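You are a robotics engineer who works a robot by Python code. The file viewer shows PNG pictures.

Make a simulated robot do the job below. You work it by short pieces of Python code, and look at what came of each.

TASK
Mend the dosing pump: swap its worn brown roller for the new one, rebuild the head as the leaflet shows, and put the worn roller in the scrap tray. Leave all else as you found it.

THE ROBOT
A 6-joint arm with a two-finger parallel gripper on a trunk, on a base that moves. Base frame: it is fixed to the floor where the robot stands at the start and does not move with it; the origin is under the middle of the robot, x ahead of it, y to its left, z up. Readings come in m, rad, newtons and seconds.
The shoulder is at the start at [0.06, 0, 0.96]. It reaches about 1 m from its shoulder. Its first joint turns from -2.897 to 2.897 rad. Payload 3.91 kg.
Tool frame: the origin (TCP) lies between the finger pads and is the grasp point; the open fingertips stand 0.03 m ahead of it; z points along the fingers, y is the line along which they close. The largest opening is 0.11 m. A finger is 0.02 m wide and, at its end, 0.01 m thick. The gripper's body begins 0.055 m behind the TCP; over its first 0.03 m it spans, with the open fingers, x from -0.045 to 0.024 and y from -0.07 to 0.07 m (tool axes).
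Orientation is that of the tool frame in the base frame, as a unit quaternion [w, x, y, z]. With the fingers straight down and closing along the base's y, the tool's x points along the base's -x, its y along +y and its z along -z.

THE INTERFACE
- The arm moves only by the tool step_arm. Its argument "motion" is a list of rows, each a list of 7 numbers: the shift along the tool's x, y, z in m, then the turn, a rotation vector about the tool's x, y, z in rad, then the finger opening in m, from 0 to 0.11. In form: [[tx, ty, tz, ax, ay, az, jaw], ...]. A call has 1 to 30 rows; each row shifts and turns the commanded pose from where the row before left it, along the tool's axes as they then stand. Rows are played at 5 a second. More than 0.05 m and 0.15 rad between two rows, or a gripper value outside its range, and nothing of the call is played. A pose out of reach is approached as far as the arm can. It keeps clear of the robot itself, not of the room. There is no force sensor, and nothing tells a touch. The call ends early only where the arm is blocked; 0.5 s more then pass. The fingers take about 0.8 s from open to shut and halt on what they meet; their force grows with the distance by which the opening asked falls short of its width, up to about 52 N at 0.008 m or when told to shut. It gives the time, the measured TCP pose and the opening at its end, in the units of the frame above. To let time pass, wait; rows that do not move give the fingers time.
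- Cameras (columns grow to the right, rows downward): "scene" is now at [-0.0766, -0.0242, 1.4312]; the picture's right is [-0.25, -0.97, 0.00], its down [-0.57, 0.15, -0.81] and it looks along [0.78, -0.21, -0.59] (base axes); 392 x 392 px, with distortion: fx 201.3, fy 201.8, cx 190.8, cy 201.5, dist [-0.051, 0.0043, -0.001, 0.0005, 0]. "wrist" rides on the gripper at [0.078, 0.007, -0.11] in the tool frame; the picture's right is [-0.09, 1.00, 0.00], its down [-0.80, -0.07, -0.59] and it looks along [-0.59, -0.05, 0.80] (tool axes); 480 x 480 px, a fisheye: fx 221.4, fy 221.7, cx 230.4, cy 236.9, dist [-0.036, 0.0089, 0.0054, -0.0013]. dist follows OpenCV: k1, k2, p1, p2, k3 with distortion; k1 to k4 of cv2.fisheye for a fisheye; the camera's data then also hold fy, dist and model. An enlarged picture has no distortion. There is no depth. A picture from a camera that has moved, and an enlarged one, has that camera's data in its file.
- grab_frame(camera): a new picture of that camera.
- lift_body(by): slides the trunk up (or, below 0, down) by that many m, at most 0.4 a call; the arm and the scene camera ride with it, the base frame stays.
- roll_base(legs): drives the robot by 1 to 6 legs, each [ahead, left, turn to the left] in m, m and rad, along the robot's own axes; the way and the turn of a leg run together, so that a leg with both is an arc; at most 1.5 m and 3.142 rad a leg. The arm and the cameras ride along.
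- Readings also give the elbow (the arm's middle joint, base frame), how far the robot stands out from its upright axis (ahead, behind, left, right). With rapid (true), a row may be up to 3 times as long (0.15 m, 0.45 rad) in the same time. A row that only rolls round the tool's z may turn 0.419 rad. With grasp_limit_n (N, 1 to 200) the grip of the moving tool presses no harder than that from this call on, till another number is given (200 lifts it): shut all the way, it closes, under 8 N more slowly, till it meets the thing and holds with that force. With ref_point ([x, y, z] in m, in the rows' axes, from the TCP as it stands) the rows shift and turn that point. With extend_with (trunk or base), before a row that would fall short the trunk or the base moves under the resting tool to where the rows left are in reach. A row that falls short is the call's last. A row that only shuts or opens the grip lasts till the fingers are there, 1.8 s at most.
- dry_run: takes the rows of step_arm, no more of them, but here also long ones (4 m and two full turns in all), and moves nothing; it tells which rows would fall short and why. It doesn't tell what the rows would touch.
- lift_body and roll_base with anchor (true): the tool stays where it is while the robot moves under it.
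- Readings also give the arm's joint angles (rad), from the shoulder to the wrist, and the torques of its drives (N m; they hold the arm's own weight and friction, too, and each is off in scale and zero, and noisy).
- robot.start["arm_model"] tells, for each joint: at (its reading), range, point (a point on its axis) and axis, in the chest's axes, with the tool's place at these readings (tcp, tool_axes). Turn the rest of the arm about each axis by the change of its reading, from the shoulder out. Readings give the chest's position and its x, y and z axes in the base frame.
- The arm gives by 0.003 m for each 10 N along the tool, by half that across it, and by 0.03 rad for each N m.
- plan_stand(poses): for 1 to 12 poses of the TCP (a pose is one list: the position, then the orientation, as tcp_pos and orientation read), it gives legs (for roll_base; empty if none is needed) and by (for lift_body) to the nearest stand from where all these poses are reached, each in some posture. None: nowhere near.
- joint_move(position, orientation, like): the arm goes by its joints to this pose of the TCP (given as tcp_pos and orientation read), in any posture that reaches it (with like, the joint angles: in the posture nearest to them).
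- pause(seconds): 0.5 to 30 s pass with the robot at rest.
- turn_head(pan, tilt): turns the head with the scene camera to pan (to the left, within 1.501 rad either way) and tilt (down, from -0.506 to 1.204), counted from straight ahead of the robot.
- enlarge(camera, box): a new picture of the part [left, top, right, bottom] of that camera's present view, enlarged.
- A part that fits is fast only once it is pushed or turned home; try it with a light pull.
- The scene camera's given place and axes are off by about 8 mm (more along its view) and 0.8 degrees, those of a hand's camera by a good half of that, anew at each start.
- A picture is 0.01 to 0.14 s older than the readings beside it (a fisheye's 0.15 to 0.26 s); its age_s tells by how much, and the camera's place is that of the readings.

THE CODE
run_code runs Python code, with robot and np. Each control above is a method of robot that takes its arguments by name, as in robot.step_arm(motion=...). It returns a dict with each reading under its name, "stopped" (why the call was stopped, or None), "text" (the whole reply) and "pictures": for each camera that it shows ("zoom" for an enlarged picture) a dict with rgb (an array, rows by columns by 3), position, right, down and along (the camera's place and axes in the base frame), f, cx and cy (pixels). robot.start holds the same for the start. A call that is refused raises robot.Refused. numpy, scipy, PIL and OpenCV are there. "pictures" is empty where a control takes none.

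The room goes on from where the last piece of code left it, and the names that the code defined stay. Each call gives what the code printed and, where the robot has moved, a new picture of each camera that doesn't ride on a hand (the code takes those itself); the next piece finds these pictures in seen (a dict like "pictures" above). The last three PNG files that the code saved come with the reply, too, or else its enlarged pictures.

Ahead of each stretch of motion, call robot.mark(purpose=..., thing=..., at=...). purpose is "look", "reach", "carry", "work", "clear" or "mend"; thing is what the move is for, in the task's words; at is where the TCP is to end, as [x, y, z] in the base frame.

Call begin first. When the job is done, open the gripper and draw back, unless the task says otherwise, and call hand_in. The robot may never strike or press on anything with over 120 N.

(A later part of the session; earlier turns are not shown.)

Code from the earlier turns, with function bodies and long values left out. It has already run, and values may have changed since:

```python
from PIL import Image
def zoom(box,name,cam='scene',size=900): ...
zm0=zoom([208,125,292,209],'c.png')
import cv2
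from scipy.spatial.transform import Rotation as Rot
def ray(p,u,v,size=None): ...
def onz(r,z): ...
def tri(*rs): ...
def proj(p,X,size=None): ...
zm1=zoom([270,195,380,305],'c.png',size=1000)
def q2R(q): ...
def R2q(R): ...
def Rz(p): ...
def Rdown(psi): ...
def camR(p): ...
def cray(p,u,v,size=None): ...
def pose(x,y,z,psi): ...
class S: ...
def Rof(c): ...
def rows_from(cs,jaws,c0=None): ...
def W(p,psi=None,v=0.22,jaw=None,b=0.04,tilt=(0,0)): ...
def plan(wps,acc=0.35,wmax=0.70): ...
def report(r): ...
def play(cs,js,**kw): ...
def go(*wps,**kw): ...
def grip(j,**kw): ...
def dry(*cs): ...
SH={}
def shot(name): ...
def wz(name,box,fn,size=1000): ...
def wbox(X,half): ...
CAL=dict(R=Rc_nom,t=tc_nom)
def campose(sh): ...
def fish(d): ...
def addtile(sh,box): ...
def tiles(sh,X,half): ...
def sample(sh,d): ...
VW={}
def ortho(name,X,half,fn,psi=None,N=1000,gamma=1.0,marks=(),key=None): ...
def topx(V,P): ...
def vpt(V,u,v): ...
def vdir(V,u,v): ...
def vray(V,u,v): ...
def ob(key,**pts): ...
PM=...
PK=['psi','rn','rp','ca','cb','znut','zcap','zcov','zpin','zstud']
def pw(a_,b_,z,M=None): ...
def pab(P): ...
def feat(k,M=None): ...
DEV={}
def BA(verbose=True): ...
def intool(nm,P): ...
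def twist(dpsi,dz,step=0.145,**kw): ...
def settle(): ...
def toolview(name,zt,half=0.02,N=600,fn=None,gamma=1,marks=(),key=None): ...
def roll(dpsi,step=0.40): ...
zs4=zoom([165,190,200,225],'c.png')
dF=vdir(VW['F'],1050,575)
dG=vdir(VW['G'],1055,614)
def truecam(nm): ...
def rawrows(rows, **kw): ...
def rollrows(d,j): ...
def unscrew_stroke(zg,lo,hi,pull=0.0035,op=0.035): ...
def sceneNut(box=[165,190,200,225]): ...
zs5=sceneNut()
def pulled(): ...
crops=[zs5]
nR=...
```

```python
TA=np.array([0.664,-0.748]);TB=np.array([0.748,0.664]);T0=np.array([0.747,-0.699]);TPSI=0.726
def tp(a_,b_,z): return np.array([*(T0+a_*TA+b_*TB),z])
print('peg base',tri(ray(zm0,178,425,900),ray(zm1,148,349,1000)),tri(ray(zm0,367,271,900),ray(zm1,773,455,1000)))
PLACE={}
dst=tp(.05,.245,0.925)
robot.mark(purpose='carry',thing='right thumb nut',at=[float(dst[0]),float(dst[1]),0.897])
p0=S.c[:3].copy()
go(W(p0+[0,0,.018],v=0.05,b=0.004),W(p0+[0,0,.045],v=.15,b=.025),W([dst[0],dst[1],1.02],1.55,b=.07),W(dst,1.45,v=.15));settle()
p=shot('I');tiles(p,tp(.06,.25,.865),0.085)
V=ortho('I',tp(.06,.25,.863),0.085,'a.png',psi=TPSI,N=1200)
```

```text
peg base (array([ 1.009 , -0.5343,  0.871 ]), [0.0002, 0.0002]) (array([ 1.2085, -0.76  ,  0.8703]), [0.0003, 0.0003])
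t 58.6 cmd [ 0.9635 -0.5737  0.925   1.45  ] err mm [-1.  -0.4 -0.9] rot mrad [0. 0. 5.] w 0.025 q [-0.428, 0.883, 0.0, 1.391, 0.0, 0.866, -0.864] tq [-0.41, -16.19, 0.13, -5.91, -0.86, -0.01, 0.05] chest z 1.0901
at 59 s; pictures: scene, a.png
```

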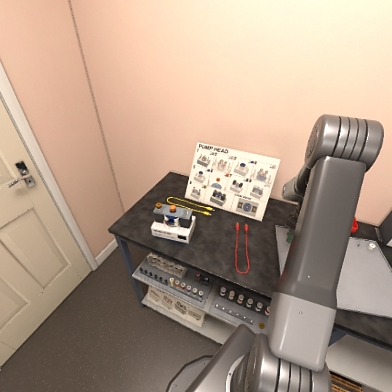

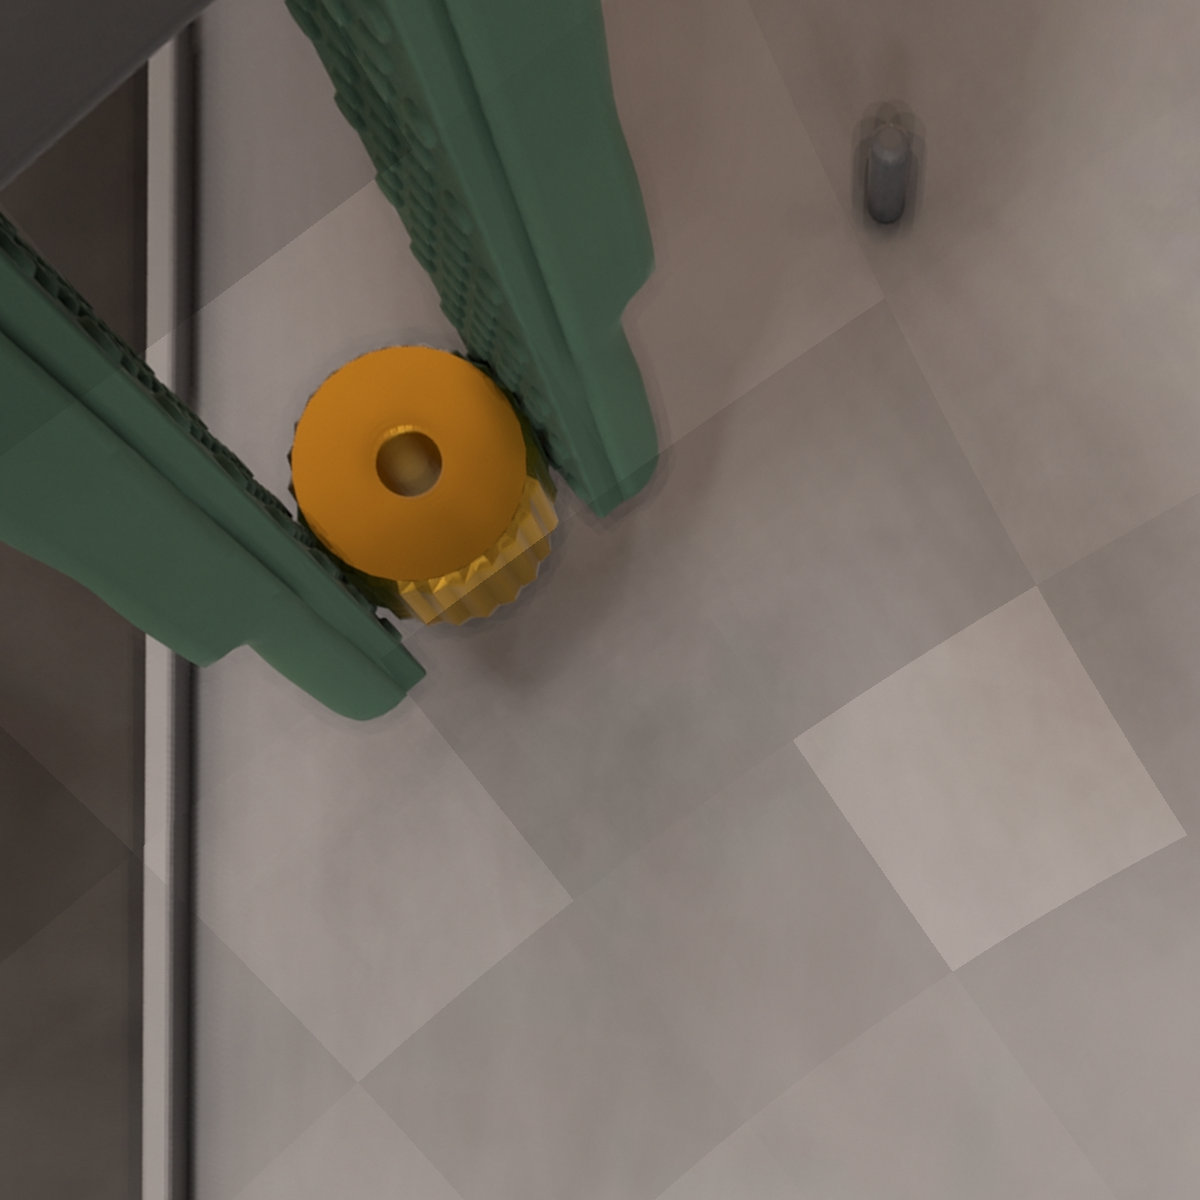

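```python
go(W([dst[0],dst[1],0.8955],v=.05));report(settle())
p=shot('J');tiles(p,tp(.06,.25,.865),0.085)
V=ortho('J',tp(.06,.25,.863),0.085,'a.png',psi=TPSI,N=1200)
```

```text
t 60.3 cmd [ 0.9635 -0.5737  0.8955  1.45  ] err mm [-2.2  1.   1.8] rot mrad [-0. -3.  3.] w 0.025 q [-0.431, 0.929, 0.0, 1.4, -0.002, 0.808, -0.86] tq [-1.51, -13.03, 0.44, -4.4, -0.08, -0.05, -0.05] chest z 1.0903 
t 60.8 cmd [ 0.9635 -0.5737  0.8955  1.45  ] err mm [-2.2  1.1  1.8] rot mrad [ 1. -1.  3.] w 0.025 q [-0.431, 0.929, 0.0, 1.398, 0.0, 0.81, -0.86] tq [-1.57, -13.54, 0.53, -4.36, -0.15, -0.29, -0.03] chest z 1.0901
at 61 s; pictures: scene, a.png
```

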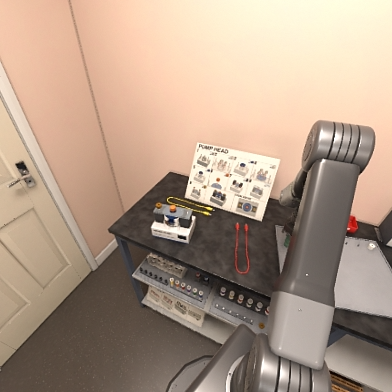

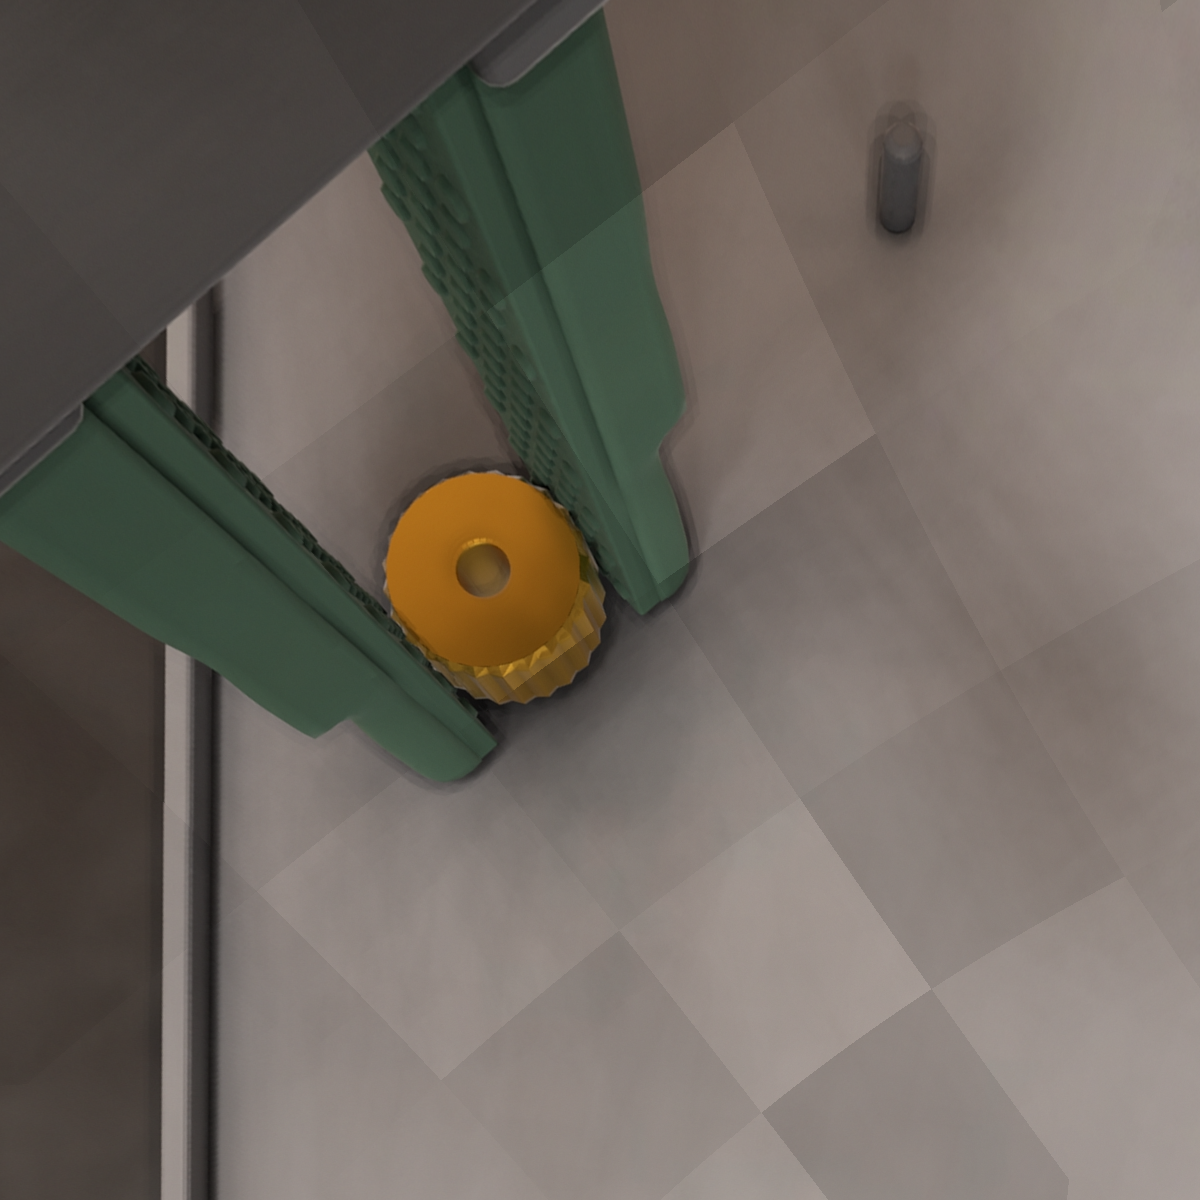

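```python
ZT=0.8645
PLACE['nutR']=S.c.copy()
grip(0.040)
nL=feat('nutL')
robot.mark(purpose='reach',thing='left thumb nut',at=[float(nL[0]),float(nL[1]),1.019])
p0=S.c[:3].copy()
go(W(p0+[0,0,.03],v=.12,b=.01),W([p0[0]-.02,p0[1]+.02,1.06],1.2,b=.08),W([nL[0],nL[1],1.075],-1.38,b=.03),W([nL[0],nL[1],1.019],v=.08));settle()
p=shot('K');tiles(p,pw(0,0,.985),0.095)
V=ortho('K',pw(0,0,PM['znut']),0.085,'a.png',N=1200,marks=[(nL,0.012)])
```

```text
t 61.4 cmd [ 0.9635 -0.5737  0.8955  1.45  ] err mm [-1.5  1.4 -0.6] rot mrad [ 1. -1.  5.] w 0.0397 q [-0.431, 0.932, 0.0, 1.398, 0.0, 0.81, -0.86] tq [-1.09, -15.1, 0.59, -4.77, -0.39, -0.34, 0.01] chest z 1.09 
t 67.9 cmd [ 0.5651 -0.169   1.019  -1.38  ] err mm [-0.  -0.2  0.1] rot mrad [-4.  1.  2.] w 0.0397 q [-1.372, 0.962, 0.0, 0.902, -0.002, 1.281, 2.911] tq [-0.1, -18.34, 0.38, -8.06, -0.97, -0.12, -0.05] chest z 1.0899
at 68 s; pictures: scene, a.png
```

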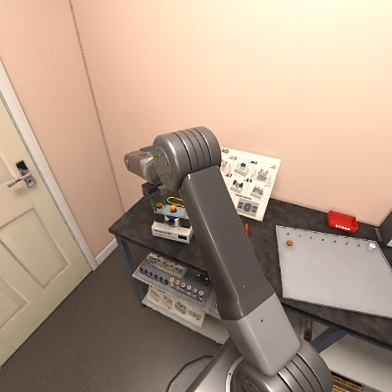

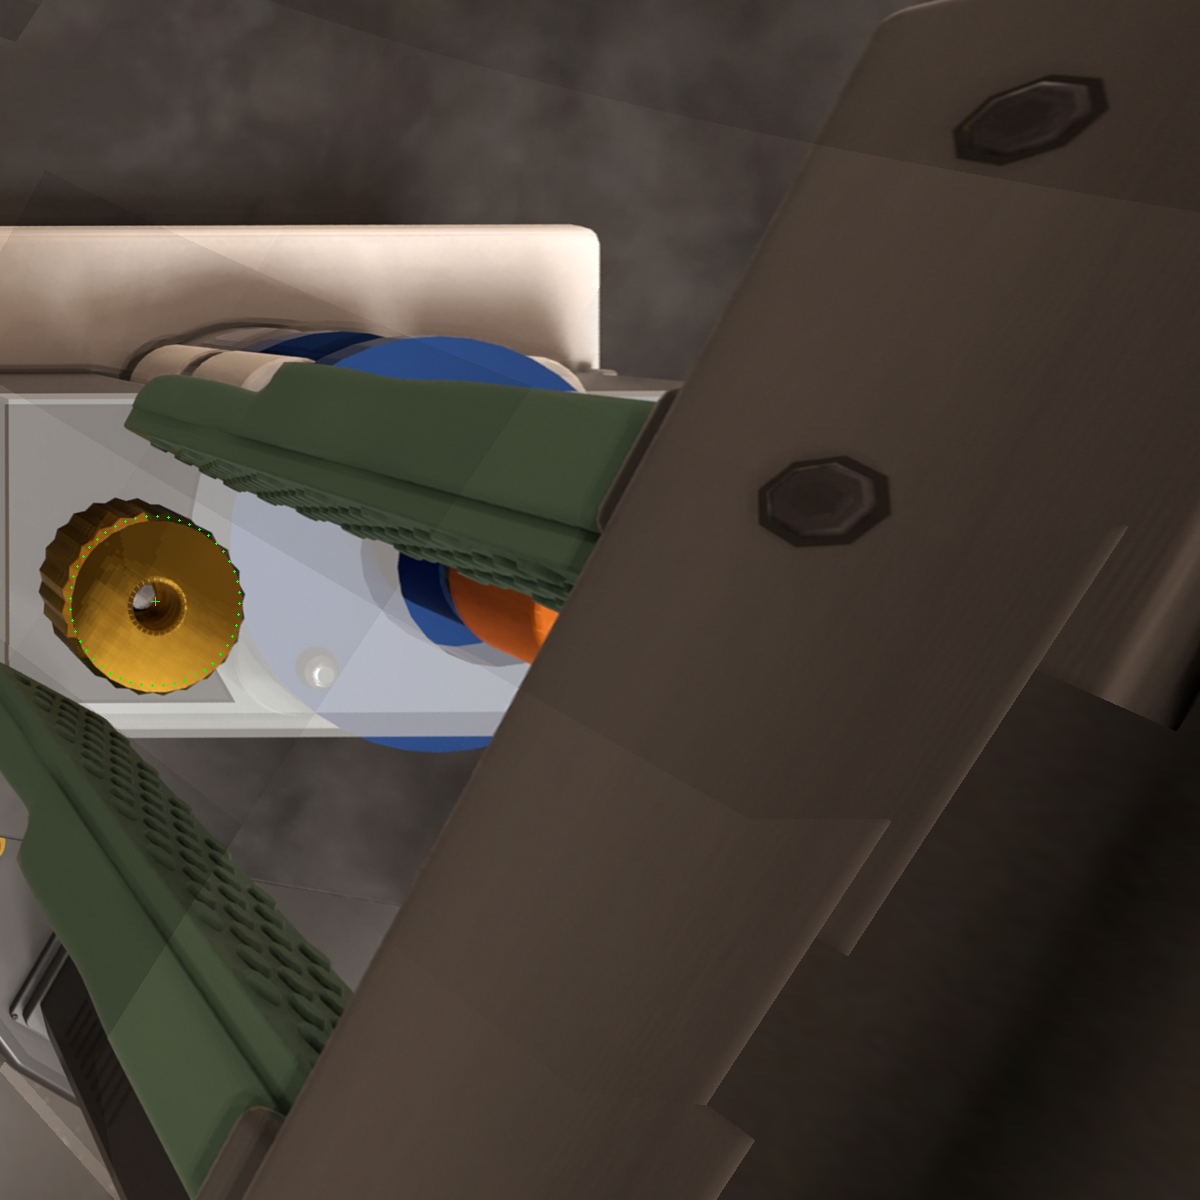

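```python
robot.mark(purpose='work',thing='left thumb nut',at=[float(nL[0]),float(nL[1]),1.025])
rawrows([(0,0,0.0)])
report(rawrows([(0.001,0,0.0)]+rollrows(5.83,0.0)))
unscrew_stroke(1.0198,-1.38,4.45,pull=0.001)
unscrew_stroke(1.0207,-1.38,4.45,pull=0.001)
unscrew_stroke(1.0216,-1.38,1.12,pull=0.0035)
print(pulled())
_=zoom([148,192,183,227],'c.png')
```

```text
t 73.2 cmd [ 0.5651 -0.169   1.02    4.45  ] err mm [-0.8 -0.5  0. ] rot mrad [-3.  0. -1.] w 0.0234 q [-1.372, 0.958, 0.0, 0.902, 0.002, 1.279, -2.918] tq [0.77, -19.02, 0.51, -9.6, -1.64, -0.44, -0.04] chest z 1.0899 
t 81.5 cmd [ 0.5651 -0.169   1.0208  4.45  ] err mm [-0.7  0.1  0.7] rot mrad [-1.  2. -3.] w 0.0248 q [-1.372, 0.956, 0.0, 0.901, 0.002, 1.283, -2.915] tq [-0.25, -19.04, 0.48, -8.47, -1.21, 0.28, -0.02] chest z 1.0899 
t 90.5 cmd [ 0.5651 -0.169   1.0217  4.45  ] err mm [-0.1  1.9  1.3] rot mrad [ 1. -4.  4.] w 0.0234 q [-1.372, 0.956, 0.0, 0.901, -0.002, 1.281, -2.922] tq [0.83, -18.59, 0.75, -9.16, -1.55, -0.23, -0.09] chest z 1.0899 
t 97.4 cmd [ 0.5651 -0.169   1.0251  1.12  ] err mm [-0.3  0.3  0.4] rot mrad [-4.  2.  4.] w 0.025 q [-1.37, 0.956, 0.0, 0.89, 0.003, 1.297, 0.407] tq [1.13, -17.88, 0.68, -9.08, -1.35, -0.34, -0.02] chest z 1.0899 
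-26.96
at 97 s; pictures: scene, c.png
```

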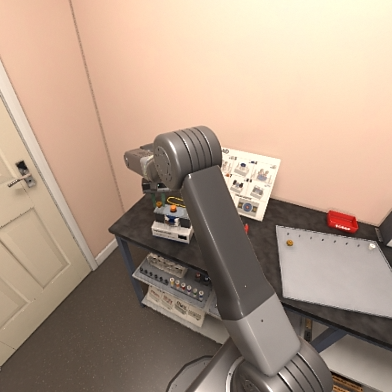

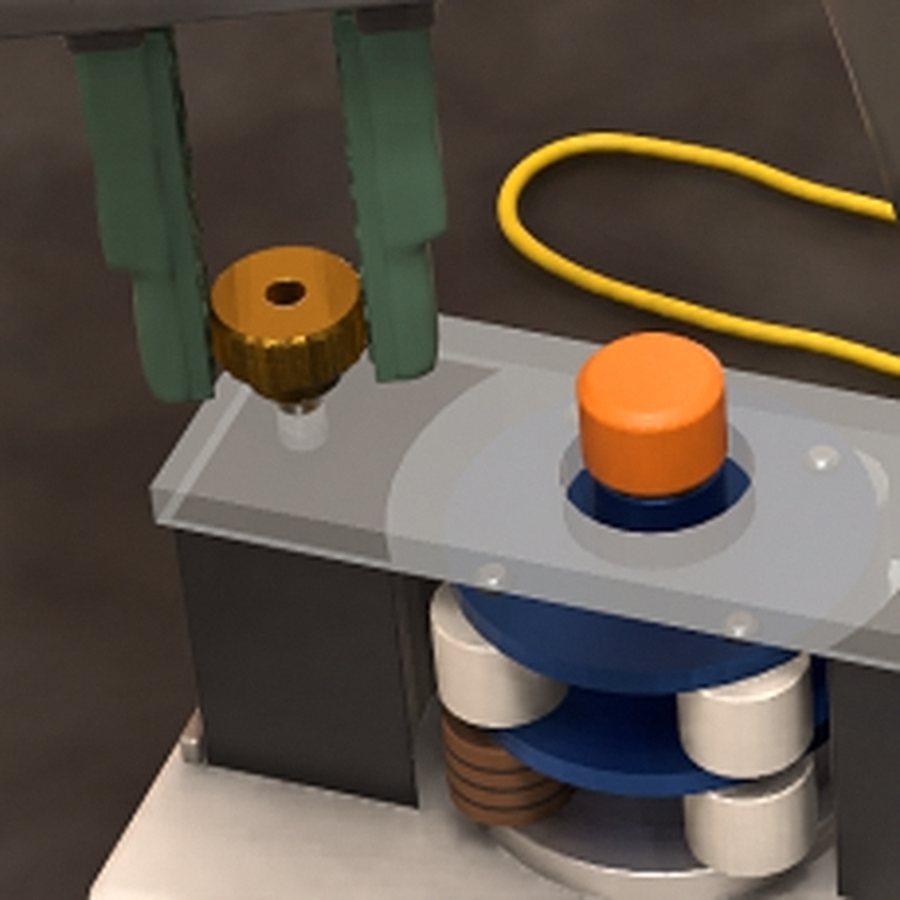

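```python
def zat(key,u,v,P):
    o,R=truecam(VW[key]['name']);return tri((o,R@vdir(VW[key],u,v)),(np.array(P),np.array([0,0,1.])))
print('cover bottom',zat('G',158,365,feat('cBL')),zat('F',180,840,feat('cFL')))
def carry(dst,psi,up=0.02,zs=1.06,vup=.05,down=0.02,vdn=.05,zs2=None,jaw=None):
    p0=S.c[:3].copy();dst=np.array(dst,float);zs2=zs2 or zs
    return go(W(p0+[0,0,up],v=vup,b=.003),W([p0[0],p0[1],max(zs,p0[2]+up+.012)],v=.16,b=.05,jaw=jaw),W([dst[0],dst[1],max(zs2,dst[2]+down+.012)],psi,b=.05),W(dst+[0,0,down],psi,v=.16,b=.003),W(dst,psi,v=vdn))
dst=tp(.11,.245,0.897)
robot.mark(purpose='carry',thing='left thumb nut',at=[float(x) for x in dst])
carry(dst,0.9,up=.018,zs=1.085,zs2=1.0,down=.01)
PLACE['nutL']=S.c.copy()
grip(0.040)
PSI0=PM['psi'];PSB=PSI0+np.pi/2
robot.mark(purpose='reach',thing='clear cover',at=[float(x) for x in pw(0,0,1.01)])
p0=S.c[:3].copy()
go(W(p0+[0,0,.025],v=.12,b=.005),W([p0[0],p0[1],1.03],b=.08,jaw=.072),W(pw(0,0,1.085),PSB,b=.04),W(pw(0,0,1.035),v=.1));settle()
p=shot('L');tiles(p,pw(0,0,.985),0.095)
V=ortho('L',pw(0,0,PM['zcov']),0.085,'a.png',N=1200,marks=[(feat(k),0.001) for k in ('cBR','cFR','pBR','pFR','pBL','pFL')])
```

```text
cover bottom (array([ 0.5764, -0.1403,  0.9771]), [0.0, 0.0]) (array([ 0.5349, -0.1746,  0.9765]), [0.0001, 0.0001])
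t 102.1 cmd [ 1.0033 -0.6186  0.897   0.9   ] err mm [-1.1 -0.4  3.1] rot mrad [2. 1. 0.] w 0.025 q [-0.321, 0.953, 0.0, 1.335, 0.002, 0.853, -0.419] tq [1.06, -12.43, 0.52, -4.84, -0.69, -0.72, -0.02] chest z 1.0897 
t 103.6 cmd [ 1.0033 -0.6186  0.897   0.9   ] err mm [-1.8 -0.7 -1.1] rot mrad [-1.  2.  0.] w 0.0401 q [-0.321, 0.958, 0.0, 1.337, 0.002, 0.848, -0.417] tq [-1.04, -16.78, 0.37, -5.53, -0.73, -0.07, 0.02] chest z 1.0905 
t 108.9 cmd [ 0.6052 -0.2177  1.035   2.2598] err mm [0.5 2.8 0.9] rot mrad [ 0.  0. -5.] w 0.072 q [-1.302, 0.855, 0.0, 1.056, -0.002, 1.229, -0.791] tq [-0.58, -17.06, 0.5, -7.82, -0.92, -0.08, -0.05] chest z 1.0904
at 109 s; pictures: scene, a.png
```

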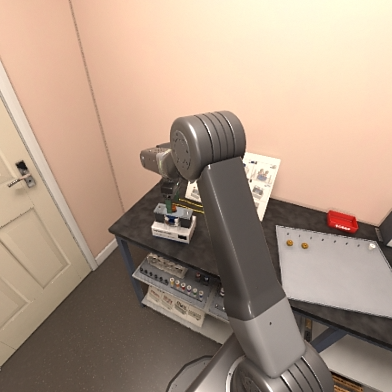

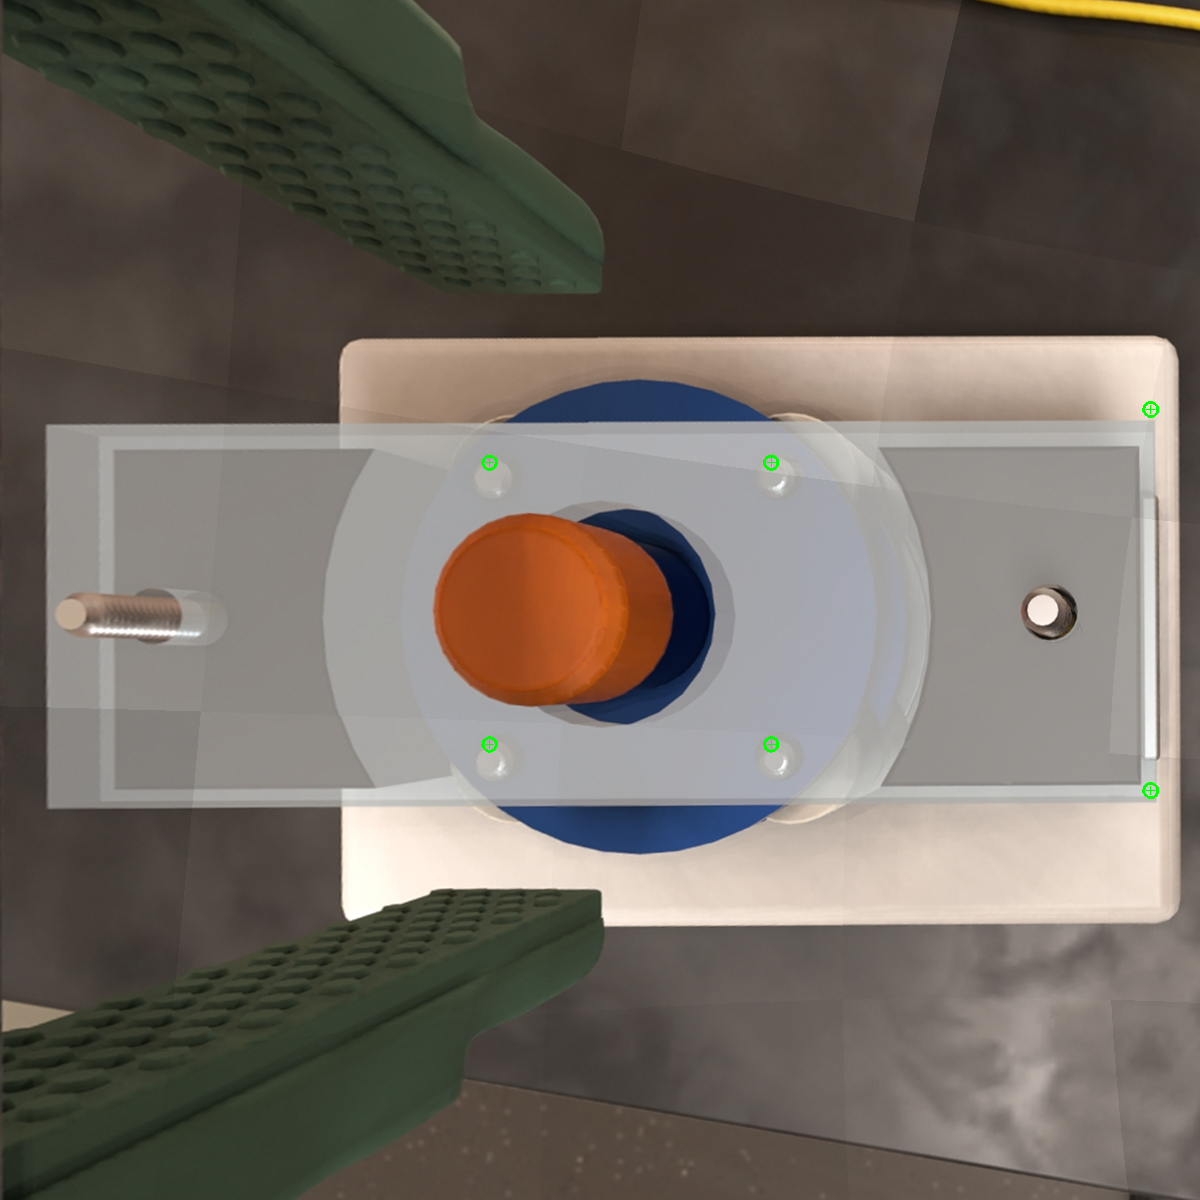

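```python
ob('L',cBL=(46,425),cFL=(47,808),cBR=(1154,421),cFR=(1156,802),pBL=(490,478),pFL=(491,762),pBR=(772,477),pFR=(773,760),studL=(71,614),studR=(1042,609),cap=(527,610))
V=ortho('K',pw(0,0,1.002),0.085,None,N=1200)
SH['L']['sig']=3
BA()
AM=robot.start['arm_model']
def FK(q):
    R=np.eye(3);t=np.zeros(3)
    for a0,pt,ax,qq in zip(AM['at'],AM['point'],AM['axis'],q):
        if not np.any(ax): continue
        Rj=Rot.from_rotvec(np.array(ax)/np.linalg.norm(ax)*(qq-a0)).as_matrix();pt=np.array(pt)
        t=t+R@(pt-Rj@pt);R=R@Rj
    Rb=Rz(0.1606);return Rb@(R@np.array(AM['tcp'])+t)+[0.4162,-0.832,1.09],Rb@R@np.array(AM['tool_axes']).T
for nm in 'ABCFGIJKL':
    sh=SH[nm];P,R=FK(sh['rd']['joint angles'])
    print(nm,'FK-cmd',np.round((P-sh['c'][:3])*1000,1),np.round(Rot.from_matrix(R@Rof(sh['c']).T).as_rotvec()*1000),'read-cmd',np.round((sh['rd']['tcp_pos']-sh['c'][:3])*1000,1),'BA',np.round(DEV.get(nm,np.zeros(6))*1000,1),sh['rd']['chest position'],sh['rd']['robot x, y, heading'])
```

```text
cost 27.7 cam t [ 0.0744  0.0087 -0.106 ] rot [ 0.0014  0.0021 -0.0028] sd [0.0005 0.0005 0.0007 0.0025 0.0027 0.0024] fing [0.001  0.0097]
{'C': array([ 0.605, -0.218]), 'psi': np.float64(0.6903), 'rn': np.float64(0.0631), 'rp': np.float64(0.0212), 'ca': np.float64(0.0781), 'cb': np.float64(0.027), 'znut': np.float64(1.002), 'zcap': np.float64(1.0041), 'zcov': np.float64(0.9849), 'zpin': np.float64(0.9753), 'zstud': np.float64(0.997)} sd [0.0007 0.0007 0.0033 0.0007 0.0002 0.0008 0.0003 0.0015 0.0015 0.0017 0.0018 0.0016]
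A [-1.5  0.1 -1.4 -3.   3.1  0.5]
B [ 0.6 -0.2  0.2  1.1 -2.2  7.1]
C [ 0.2 -0.2  2.   0.3 -1.   0.4]
F [-0.4 -0.3 -0.7 -0.8 -0.4 -1.7]
G [-0.3 -0.5 -0.8 -1.3  0.4  0.2]
L [ 1.1  1.4 -0.6  0.4 -2.  -3.6]
worst [('L', 'cFR', 0.32), ('A', 'pFL', 0.31), ('C', 'nutL', 0.28), ('A', 'nutL', 0.27)]
A FK-cmd [-2.  -2.8  2. ] [-1. -0.  1.] read-cmd [-2.8  0.2  0.6] BA [-1.5  0.1 -1.4 -3.   3.1  0.5] [0.4161, -0.8302, 1.0899] [0.4126, -0.8303, 0.163]
B FK-cmd [-0.1 -1.6  2. ] [ 2. -4. -0.] read-cmd [-1.1  1.5  0.4] BA [ 0.6 -0.2  0.2  1.1 -2.2  7.1] [0.416, -0.8298, 1.0899] [0.4126, -0.8303, 0.163]
C FK-cmd [ 0.3 -2.4  2.6] [ 3. -4. -0.] read-cmd [0.  0.2 1.4] BA [ 0.2 -0.2  2.   0.3 -1.   0.4] [0.4161, -0.8298, 1.0899] [0.4126, -0.8303, 0.163]
F FK-cmd [-0.7 -2.9  3. ] [ 2.  1. -3.] read-cmd [-1.4  1.2  0.3] BA [-0.4 -0.3 -0.7 -0.8 -0.4 -1.7] [0.416, -0.8287, 1.0898] [0.4126, -0.8303, 0.163]
G FK-cmd [-0.1 -3.3  2.2] [-4. -2. -2.] read-cmd [-0.8 -0.1  1.1] BA [-0.3 -0.5 -0.8 -1.3  0.4  0.2] [0.4156, -0.8288, 1.0899] [0.4125, -0.8302, 0.163]
I FK-cmd [-0.2 -1.1  2.1] [ 2. -3.  3.] read-cmd [-1.  -0.4 -0.8] BA [0. 0. 0. 0. 0. 0.] [0.4174, -0.8308, 1.0901] [0.4126, -0.8303, 0.163]
J FK-cmd [-1.2  0.1  3.9] [ 3. -4.  2.] read-cmd [-2.2  1.1  1.8] BA [0. 0. 0. 0. 0. 0.] [0.4169, -0.8313, 1.0901] [0.4126, -0.8303, 0.163]
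K FK-cmd [ 0.3 -2.8  1.3] [-3. -2.  2.] read-cmd [ 0.1 -0.3  0.2] BA [0. 0. 0. 0. 0. 0.] [0.416, -0.8291, 1.0899] [0.4126, -0.8303, 0.163]
L FK-cmd [ 1.3 -0.3  3. ] [ 4. -3. -6.] read-cmd [0.5 2.8 1. ] BA [ 1.1  1.4 -0.6  0.4 -2.  -3.6] [0.4161, -0.8287, 1.0904] [0.4126, -0.8303, 0.163]
at 109 s; pictures: none, as the robot has not moved
```

```python
PSI0=PM['psi'];PSB=PSI0+np.pi/2
def look(nm,X,half,fn='a.png',N=900,marks=(),psi=None,gamma=1):
    p=shot(nm);tiles(p,X,half*1.1);return ortho(nm,X,half,fn,N=N,marks=marks,psi=psi,gamma=gamma)
def mk(*ks,r=0.0015): return [(feat(k),r) for k in ks]
PINS=('pBR','pFR','pBL','pFL')
go(W(pw(0,0,1.0085)-[.001,.0013,0],PSB+.003,v=.06));settle()
V=look('M',pw(0.02,0,PM['zcov']),0.06,marks=mk('cBR','cFR','studR',*PINS))
```

```text
t 110.6 cmd [ 0.604  -0.2193  1.0085  2.2641] err mm [0.3 2.  0.6] rot mrad [-1. -2. -1.] w 0.072 q [-1.304, 0.881, 0.0, 1.091, -0.002, 1.168, -0.798] tq [-0.7, -17.09, 0.57, -7.67, -0.95, -0.05, 0.02] chest z 1.0904
at 111 s; pictures: scene, a.png
```

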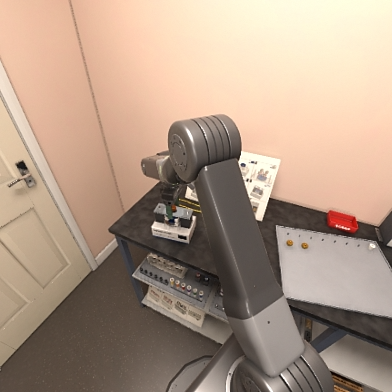

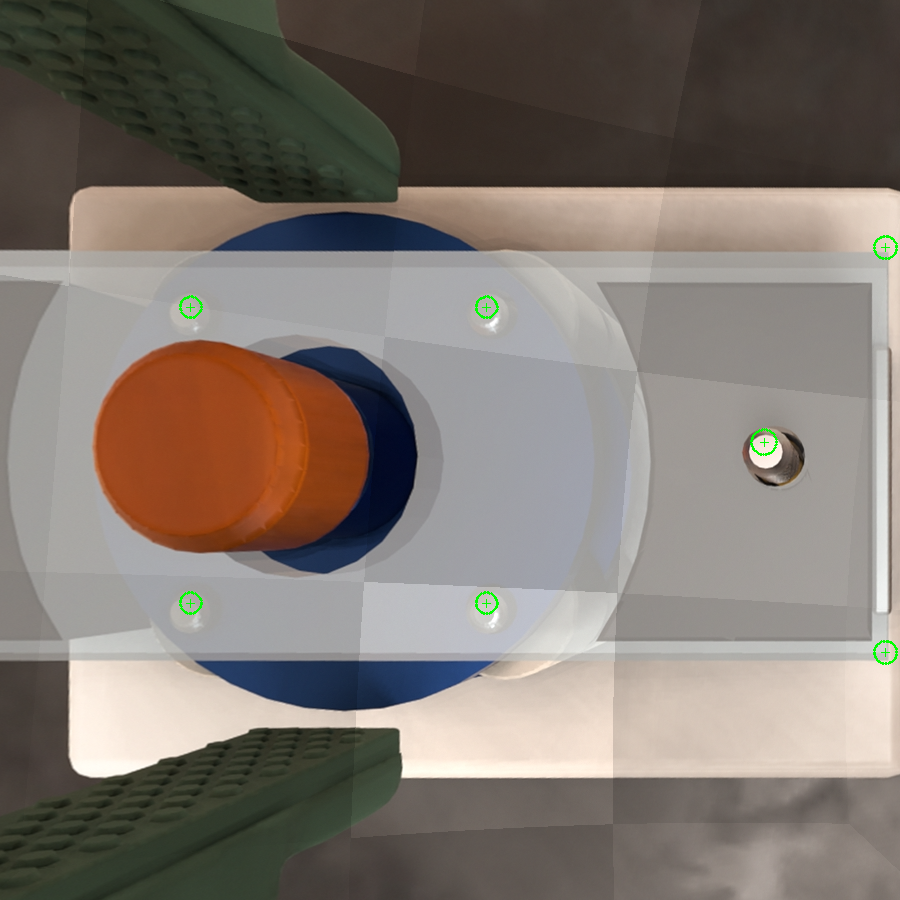

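```python
def onb(key,u,v,b_):
    o,R=truecam(VW[key]['name']);d=R@vdir(VW[key],u,v);eb=(pw(0,1,0)-pw(0,0,0));t=((pw(0,b_,0)-o)@eb)/(d@eb);P=o+t*d;return pab(P),P[2]
print('shoe foot',onb('F',912,907,-.025),onb('F',1088,907,-.025),onb('G',866,295,.025))
ZT=0.8655
PICK={}
PICK['cover']=S.c.copy()
report(rawrows([(0,0,0.0)],grasp_limit_n=25))
dst=tp(.265,.225,ZT+0.031-0.0007)
robot.mark(purpose='carry',thing='clear cover',at=[float(x) for x in dst])
carry(dst,TPSI+np.pi/2,up=.033,zs=1.085,zs2=1.02,down=.012)
PLACE['cover']=S.c.copy()
grip(0.070)
sR=pw(PM['rn'],0,0.987)
robot.mark(purpose='reach',thing='right shoe',at=[float(x) for x in sR])
def hop(dst,psi,jaw=None,zs=1.08,up=.025,v=.1,zs1=1.03):
    p0=S.c[:3].copy();dst=np.array(dst,float)
    return go(W(p0+[0,0,up],v=.12,b=.005),W([p0[0],p0[1],max(zs1,p0[2]+up+.01)],b=.08,jaw=jaw),W([dst[0],dst[1],zs],psi,b=.035),W(dst,v=v))
hop(sR,PSB,zs=1.085);settle()
V=look('N',pw(0.045,0,.977),0.05,marks=mk('studR',*PINS)+[(pw(.076,s*.025,.977),.001) for s in(1,-1)])
```

```text
shoe foot (array([ 0.0373, -0.025 ]), np.float64(0.9208348549825566)) (array([ 0.0771, -0.025 ]), np.float64(0.919901121370279)) (array([0.0374, 0.025 ]), np.float64(0.9187161938281218))
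t 112.5 cmd [ 0.604  -0.2193  1.0085  2.2641] err mm [-0.4  1.6  1.8] rot mrad [ 0.  0. -2.] w 0.0533 q [-1.304, 0.881, 0.0, 1.089, 0.002, 1.169, -0.799] tq [-0.4, -16.21, 0.32, -6.97, -0.7, 0.01, -0.06] chest z 1.0904 
t 118.3 cmd [ 1.0913 -0.7478  0.8958  2.2968] err mm [ 1.2 -2.6  1.6] rot mrad [-1.  3. -5.] w 0.0533 q [-0.061, 1.047, 0.0, 1.124, 0.0, 0.97, -2.07] tq [-0.66, -17.41, 0.34, -5.55, -0.62, 0.13, -0.01] chest z 1.0902 
t 119.8 cmd [ 1.0913 -0.7478  0.8958  2.2968] err mm [-2.  -0.3  1.1] rot mrad [-1.  3. -5.] w 0.0701 q [-0.063, 1.047, 0.0, 1.129, 0.0, 0.967, -2.066] tq [-0.26, -18.26, 0.33, -6.83, -0.83, -0.04, 0.02] chest z 1.0902 
t 126.0 cmd [ 0.6451 -0.2666  0.987   2.2611] err mm [-0.7 -1.4 -0.4] rot mrad [0. 0. 2.] w 0.0701 q [-1.225, 0.84, 0.0, 1.251, 0.0, 1.049, -0.876] tq [-0.32, -16.19, 0.26, -7.11, -0.78, -0.05, -0.05] chest z 1.0902
at 127 s; pictures: scene, a.png
```

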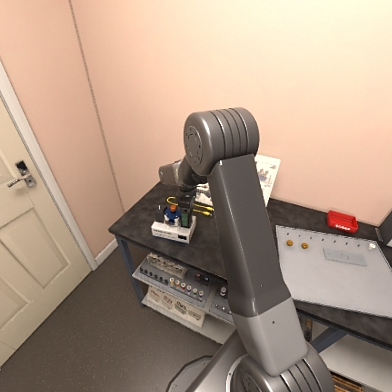

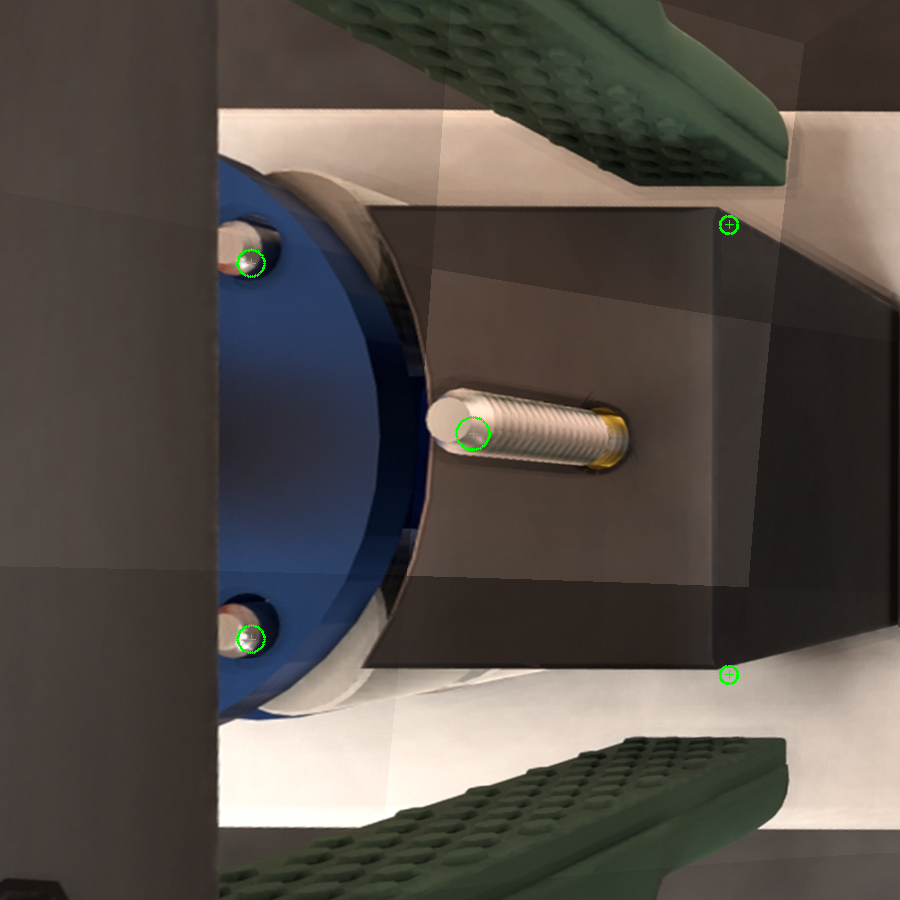

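```python
_feat=feat
FREE={}
def feat(k,M=None):
    M=M or PM
    if k[0]=='x': return np.array([M[k+'x'],M[k+'y'],M[k+'z']])
    return _feat(k,M)
def free(k,P):
    for s,v in zip('xyz',P):
        PM[k+s]=v
        if k+s not in PK: PK.append(k+s)
for k,a_,b_ in (('xs1',.077,.025),('xs2',.077,-.025),('xs3',.0373,.025),('xs4',.0373,-.025)): free(k,pw(a_,b_,.977))
ob('L',xs1=(1139,446),xs2=(1140,785),xs3=(881,448),xs4=(881,787))
ob('M',xs1=(871,283),xs2=(871,640),xs3=(597,282),xs4=(598,641),studR=(765,451),pBR=(487,313),pFR=(486,611),pBL=(187,313),pFL=(187,611))
ob('N',xs1=(717,207),xs2=(716,667),xs3=(369,207),xs4=(364,667),studR=(448,419))
ob('C',xs3=(813,405),xs4=(814,693))
ob('G',xs3=(866,375),xs4=(869,680))
for n in 'MN':SH[n]['sig']=2.5
import io,contextlib
def BAq():
    f=io.StringIO()
    with contextlib.redirect_stdout(f): BA()
    L=f.getvalue().split('\n');print(L[0]);print({k:np.round(PM[k],4).tolist() for k in ['C']+PK[:10]});print('\n'.join(l for l in L[2:] if l[:1] in 'wABCDEFGHIJKLMNOPQRSTUVWXYZ' and (l[1:2].isalnum() or l[1:2]==' ')))
BAq()
for k in ('xs1','xs2','xs3','xs4'): print(pab(feat(k)),feat(k)[2])
```

```text
cost 34.7 cam t [ 0.0743  0.0086 -0.1058] rot [ 0.0012  0.0019 -0.0031] sd [0.0005 0.0005 0.0007 0.0023 0.0025 0.0024] fing [0.0009 0.0097]
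{'C': [0.6052, -0.2181], 'psi': 0.6899, 'rn': 0.0627, 'rp': 0.0211, 'ca': 0.0776, 'cb': 0.0268, 'znut': 1.0031, 'zcap': 1.0052, 'zcov': 0.9861, 'zpin': 0.9765, 'zstud': 0.9983}
A [-1.3  0.3 -1.3 -2.9  3.3 -0.1]
B [ 0.6 -0.4  0.4  1.3 -2.   6.5]
C [ 0.2 -0.4  2.7  0.1 -1.1 -0.1]
F [-0.1 -0.  -0.2 -0.7 -0.2 -2.3]
G [-0.5 -0.7 -0.2 -0.8  0.7 -0.3]
L [ 1.1  1.5 -0.2  1.  -2.1 -4. ]
M [ 0.7  1.  -0.4 -1.  -0.1  0. ]
N [-0.9 -0.7 -1.2  1.3  0.9  3.8]
worst [('L', 'cFR', 0.35), ('A', 'pFL', 0.3), ('C', 'nutL', 0.29), ('G', 'xs3', 0.28)]
[0.0756 0.025 ] 0.9781142741467788
[ 0.0755 -0.025 ] 0.9778839993878783
[0.0373 0.0249] 0.9779653652585967
[ 0.0374 -0.0251] 0.9780020569412141
at 127 s; pictures: none, as the robot has not moved
```

```python
def nudge(da=0,db=0,dz=0,dpsi=0,jaw=None,**kw):
    c=S.c.copy();c[:3]+=pw(da,db,dz)-pw(0,0,0);c[3]+=dpsi;return play([c],[S.jaw if jaw is None else jaw],**kw)
rawrows_=rawrows
def take(da=0,db=0,dz=0,dpsi=0,**kw):
    c=S.c.copy();c[:3]+=pw(da,db,dz)-pw(0,0,0);c[3]+=dpsi
    return play([c,c],[S.jaw,0.0],**kw) if (da or db or dz or dpsi) else play([c],[0.0],**kw)
take(db=.0011,dpsi=-.003);PICK['shoeR']=S.c.copy()
dst=tp(.075,.16,0.9305)
robot.mark(purpose='carry',thing='right shoe',at=[float(x) for x in dst])
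carry(dst,TPSI+np.pi/2,up=.084,vup=.08,zs=1.11,zs2=1.05,down=.012)
PLACE['shoeR']=S.c.copy()
grip(0.070)
sL=pw(-PM['rn'],0,0.987)
robot.mark(purpose='reach',thing='left shoe',at=[float(x) for x in sL])
hop(sL,PSB,zs=1.085,up=.03,zs1=1.07);settle()
V=look('O',pw(-0.04,0,.978),0.05,marks=mk('studL','cap',*PINS)+[(pw(-.0374,s*.025,.978),.001) for s in(1,-1)])
```

```text
t 128.5 cmd [ 0.646  -0.2659  0.987   2.2581] err mm [-2.5  0.4 -0.4] rot mrad [-4.  2. -4.] w 0.05 q [-1.225, 0.843, 0.0, 1.243, 0.0, 1.058, -0.869] tq [0.02, -16.66, 0.58, -7.18, -0.91, -0.02, 0.0] chest z 1.0902 
t 133.8 cmd [ 0.9165 -0.6489  0.9305  2.2968] err mm [-1.7 -0.3 -0.2] rot mrad [ 2.  4. -6.] w 0.05 q [-0.347, 0.764, 0.0, 1.63, 0.005, 0.747, -1.785] tq [-0.46, -12.34, 0.43, -4.77, -0.84, -0.01, 0.03] chest z 1.0901 
t 135.2 cmd [ 0.9165 -0.6489  0.9305  2.2968] err mm [-2.2  1.1 -1. ] rot mrad [-0.  4. -0.] w 0.07 q [-0.351, 0.766, 0.0, 1.632, 0.005, 0.747, -1.791] tq [-1.05, -13.99, 0.53, -4.42, -0.71, -0.01, 0.01] chest z 1.09 
t 141.0 cmd [ 0.5653 -0.1698  0.987   2.2611] err mm [-2.6 -1.1  0.3] rot mrad [1. 2. 1.] w 0.07 q [-1.372, 0.99, 0.0, 0.939, 0.0, 1.21, -0.73] tq [-0.49, -18.57, 0.22, -8.16, -0.87, -0.1, -0.06] chest z 1.0902
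at 142 s; pictures: scene, a.png
```

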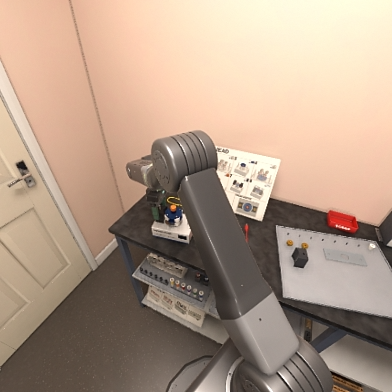

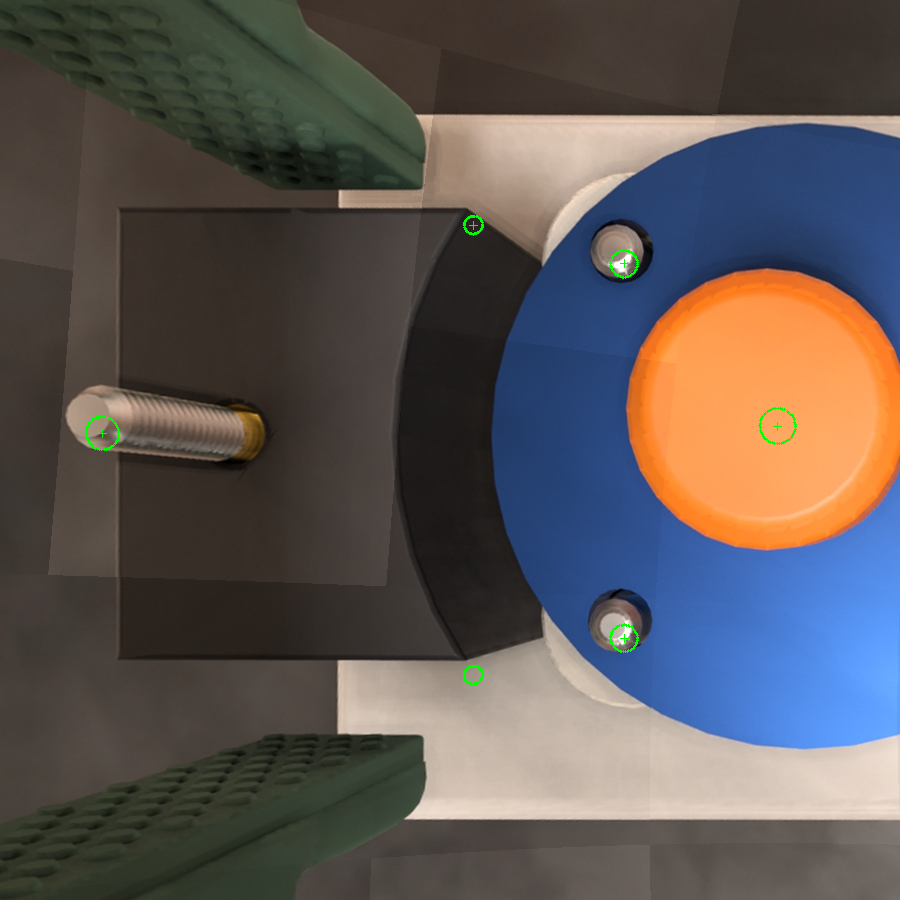

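```python
ob('O',studL=(86,416),cap=(766,407),pBL=(614,247),pFL=(613,625));SH['O']['sig']=2.5
take(da=-.0008,db=.0016);PICK['shoeL']=S.c.copy()
dst=tp(.165,.145,0.9312)
robot.mark(purpose='carry',thing='left shoe',at=[float(x) for x in dst])
carry(dst,TPSI+np.pi/2,up=.084,vup=.08,zs=1.125,zs2=1.07,down=.012)
PLACE['shoeL']=S.c.copy()
grip(0.070)
cp=pw(0,0,1.021)
robot.mark(purpose='reach',thing='orange cap',at=[float(x) for x in cp])
hop(cp,PSB,zs=1.085,up=.03,zs1=1.07,jaw=0.040);settle()
V=look('P',pw(0.02,0,.985),0.055,marks=mk('studR','cap',*PINS))
_=zoom([156,196,191,231],'c.png',size=700)
```

```text
t 143.1 cmd [ 0.566  -0.1682  0.987   2.2611] err mm [-0.6 -0.1 -1.4] rot mrad [-4. -0.  2.] w 0.05 q [-1.37, 0.998, 0.0, 0.923, 0.0, 1.223, -0.731] tq [0.62, -18.48, 0.56, -9.33, -1.27, -0.31, 0.03] chest z 1.0902 
t 149.2 cmd [ 0.965  -0.7261  0.9312  2.2968] err mm [ 1.5 -2.4  0. ] rot mrad [-3. -1. -9.] w 0.05 q [-0.161, 0.801, 0.0, 1.55, -0.005, 0.789, -1.965] tq [-0.92, -13.54, 0.35, -5.02, -0.44, -0.33, -0.01] chest z 1.0898 
t 150.7 cmd [ 0.965  -0.7261  0.9312  2.2968] err mm [ 0.5 -1.3 -0.9] rot mrad [-2.  1. -2.] w 0.0701 q [-0.161, 0.801, 0.0, 1.552, -0.002, 0.789, -1.972] tq [-0.32, -14.39, 0.59, -5.31, -0.72, -0.15, -0.04] chest z 1.0897 
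t 156.3 cmd [ 0.6052 -0.2181  1.021   2.2611] err mm [-2.2  0.2 -1.1] rot mrad [-3. -1. -2.] w 0.0401 q [-1.306, 0.869, 0.0, 1.08, 0.0, 1.192, -0.792] tq [-0.44, -16.91, 0.42, -8.03, -0.87, -0.04, -0.05] chest z 1.089
at 157 s; pictures: scene, a.png, c.png
```

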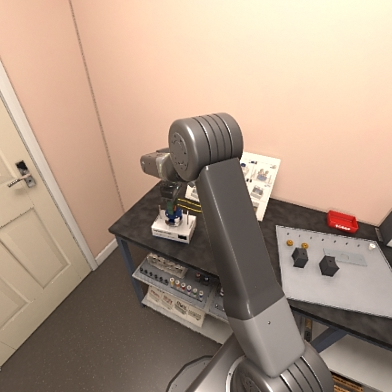

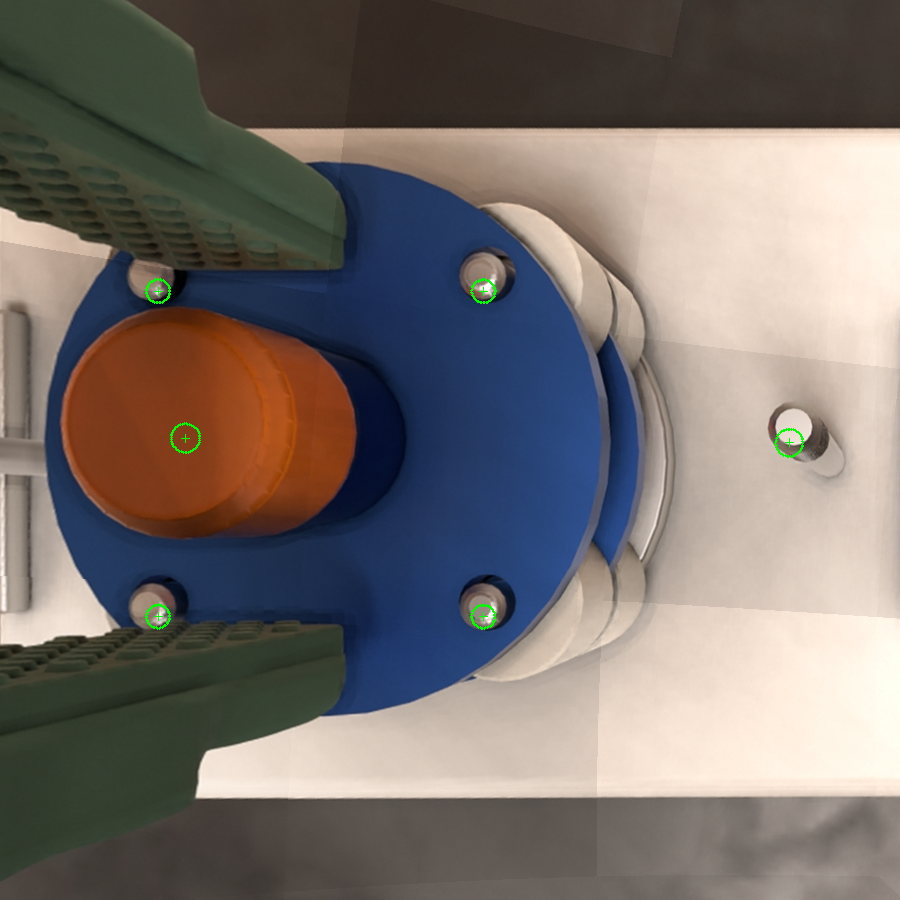

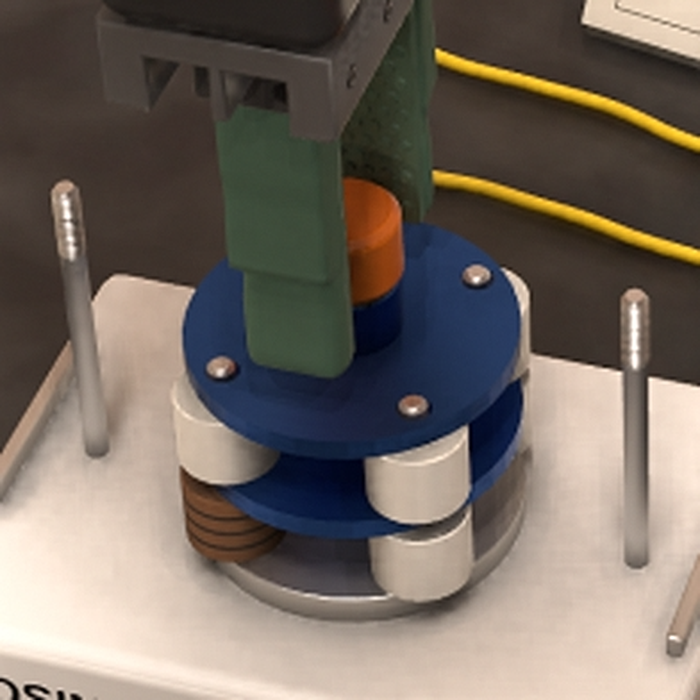

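```python
ob('P',studR=(793,426),pBR=(482,272),pFR=(482,606),pFL=(150,606));SH['P']['sig']=2.5
take(db=.0015,grasp_limit_n=35);PICK['cap']=S.c.copy()
robot.mark(purpose='work',thing='orange cap',at=[float(x) for x in cp+[0,0,.02]])
report(rawrows([(0.002,0,0),(0.002,0,0)]));report(settle())
_=zoom([156,196,191,231],'c.png',size=700)
```

```text
t 158.5 cmd [ 0.6063 -0.2172  1.021   2.2611] err mm [-2.1  0.3 -0.1] rot mrad [ 4.  0. -2.] w 0.0226 q [-1.302, 0.867, 0.0, 1.08, 0.002, 1.189, -0.796] tq [-0.12, -16.15, 0.5, -6.58, -1.12, 0.16, 0.03] chest z 1.089 
t 159.3 cmd [ 0.6063 -0.2172  1.025   2.2611] err mm [-0.5 -0.4  0.4] rot mrad [ 4.  0. -2.] w 0.0225 q [-1.302, 0.86, 0.0, 1.077, 0.002, 1.199, -0.796] tq [-0.01, -16.13, 0.93, -7.61, -1.02, 0.33, -0.01] chest z 1.089 
t 159.8 cmd [ 0.6063 -0.2172  1.025   2.2611] err mm [-0.4 -0.3  0. ] rot mrad [ 3.  1. -2.] w 0.0225 q [-1.302, 0.862, 0.0, 1.077, 0.002, 1.199, -0.796] tq [-0.28, -16.36, 0.24, -7.76, -1.05, 0.11, 0.04] chest z 1.089
at 160 s; pictures: scene, c.png
```

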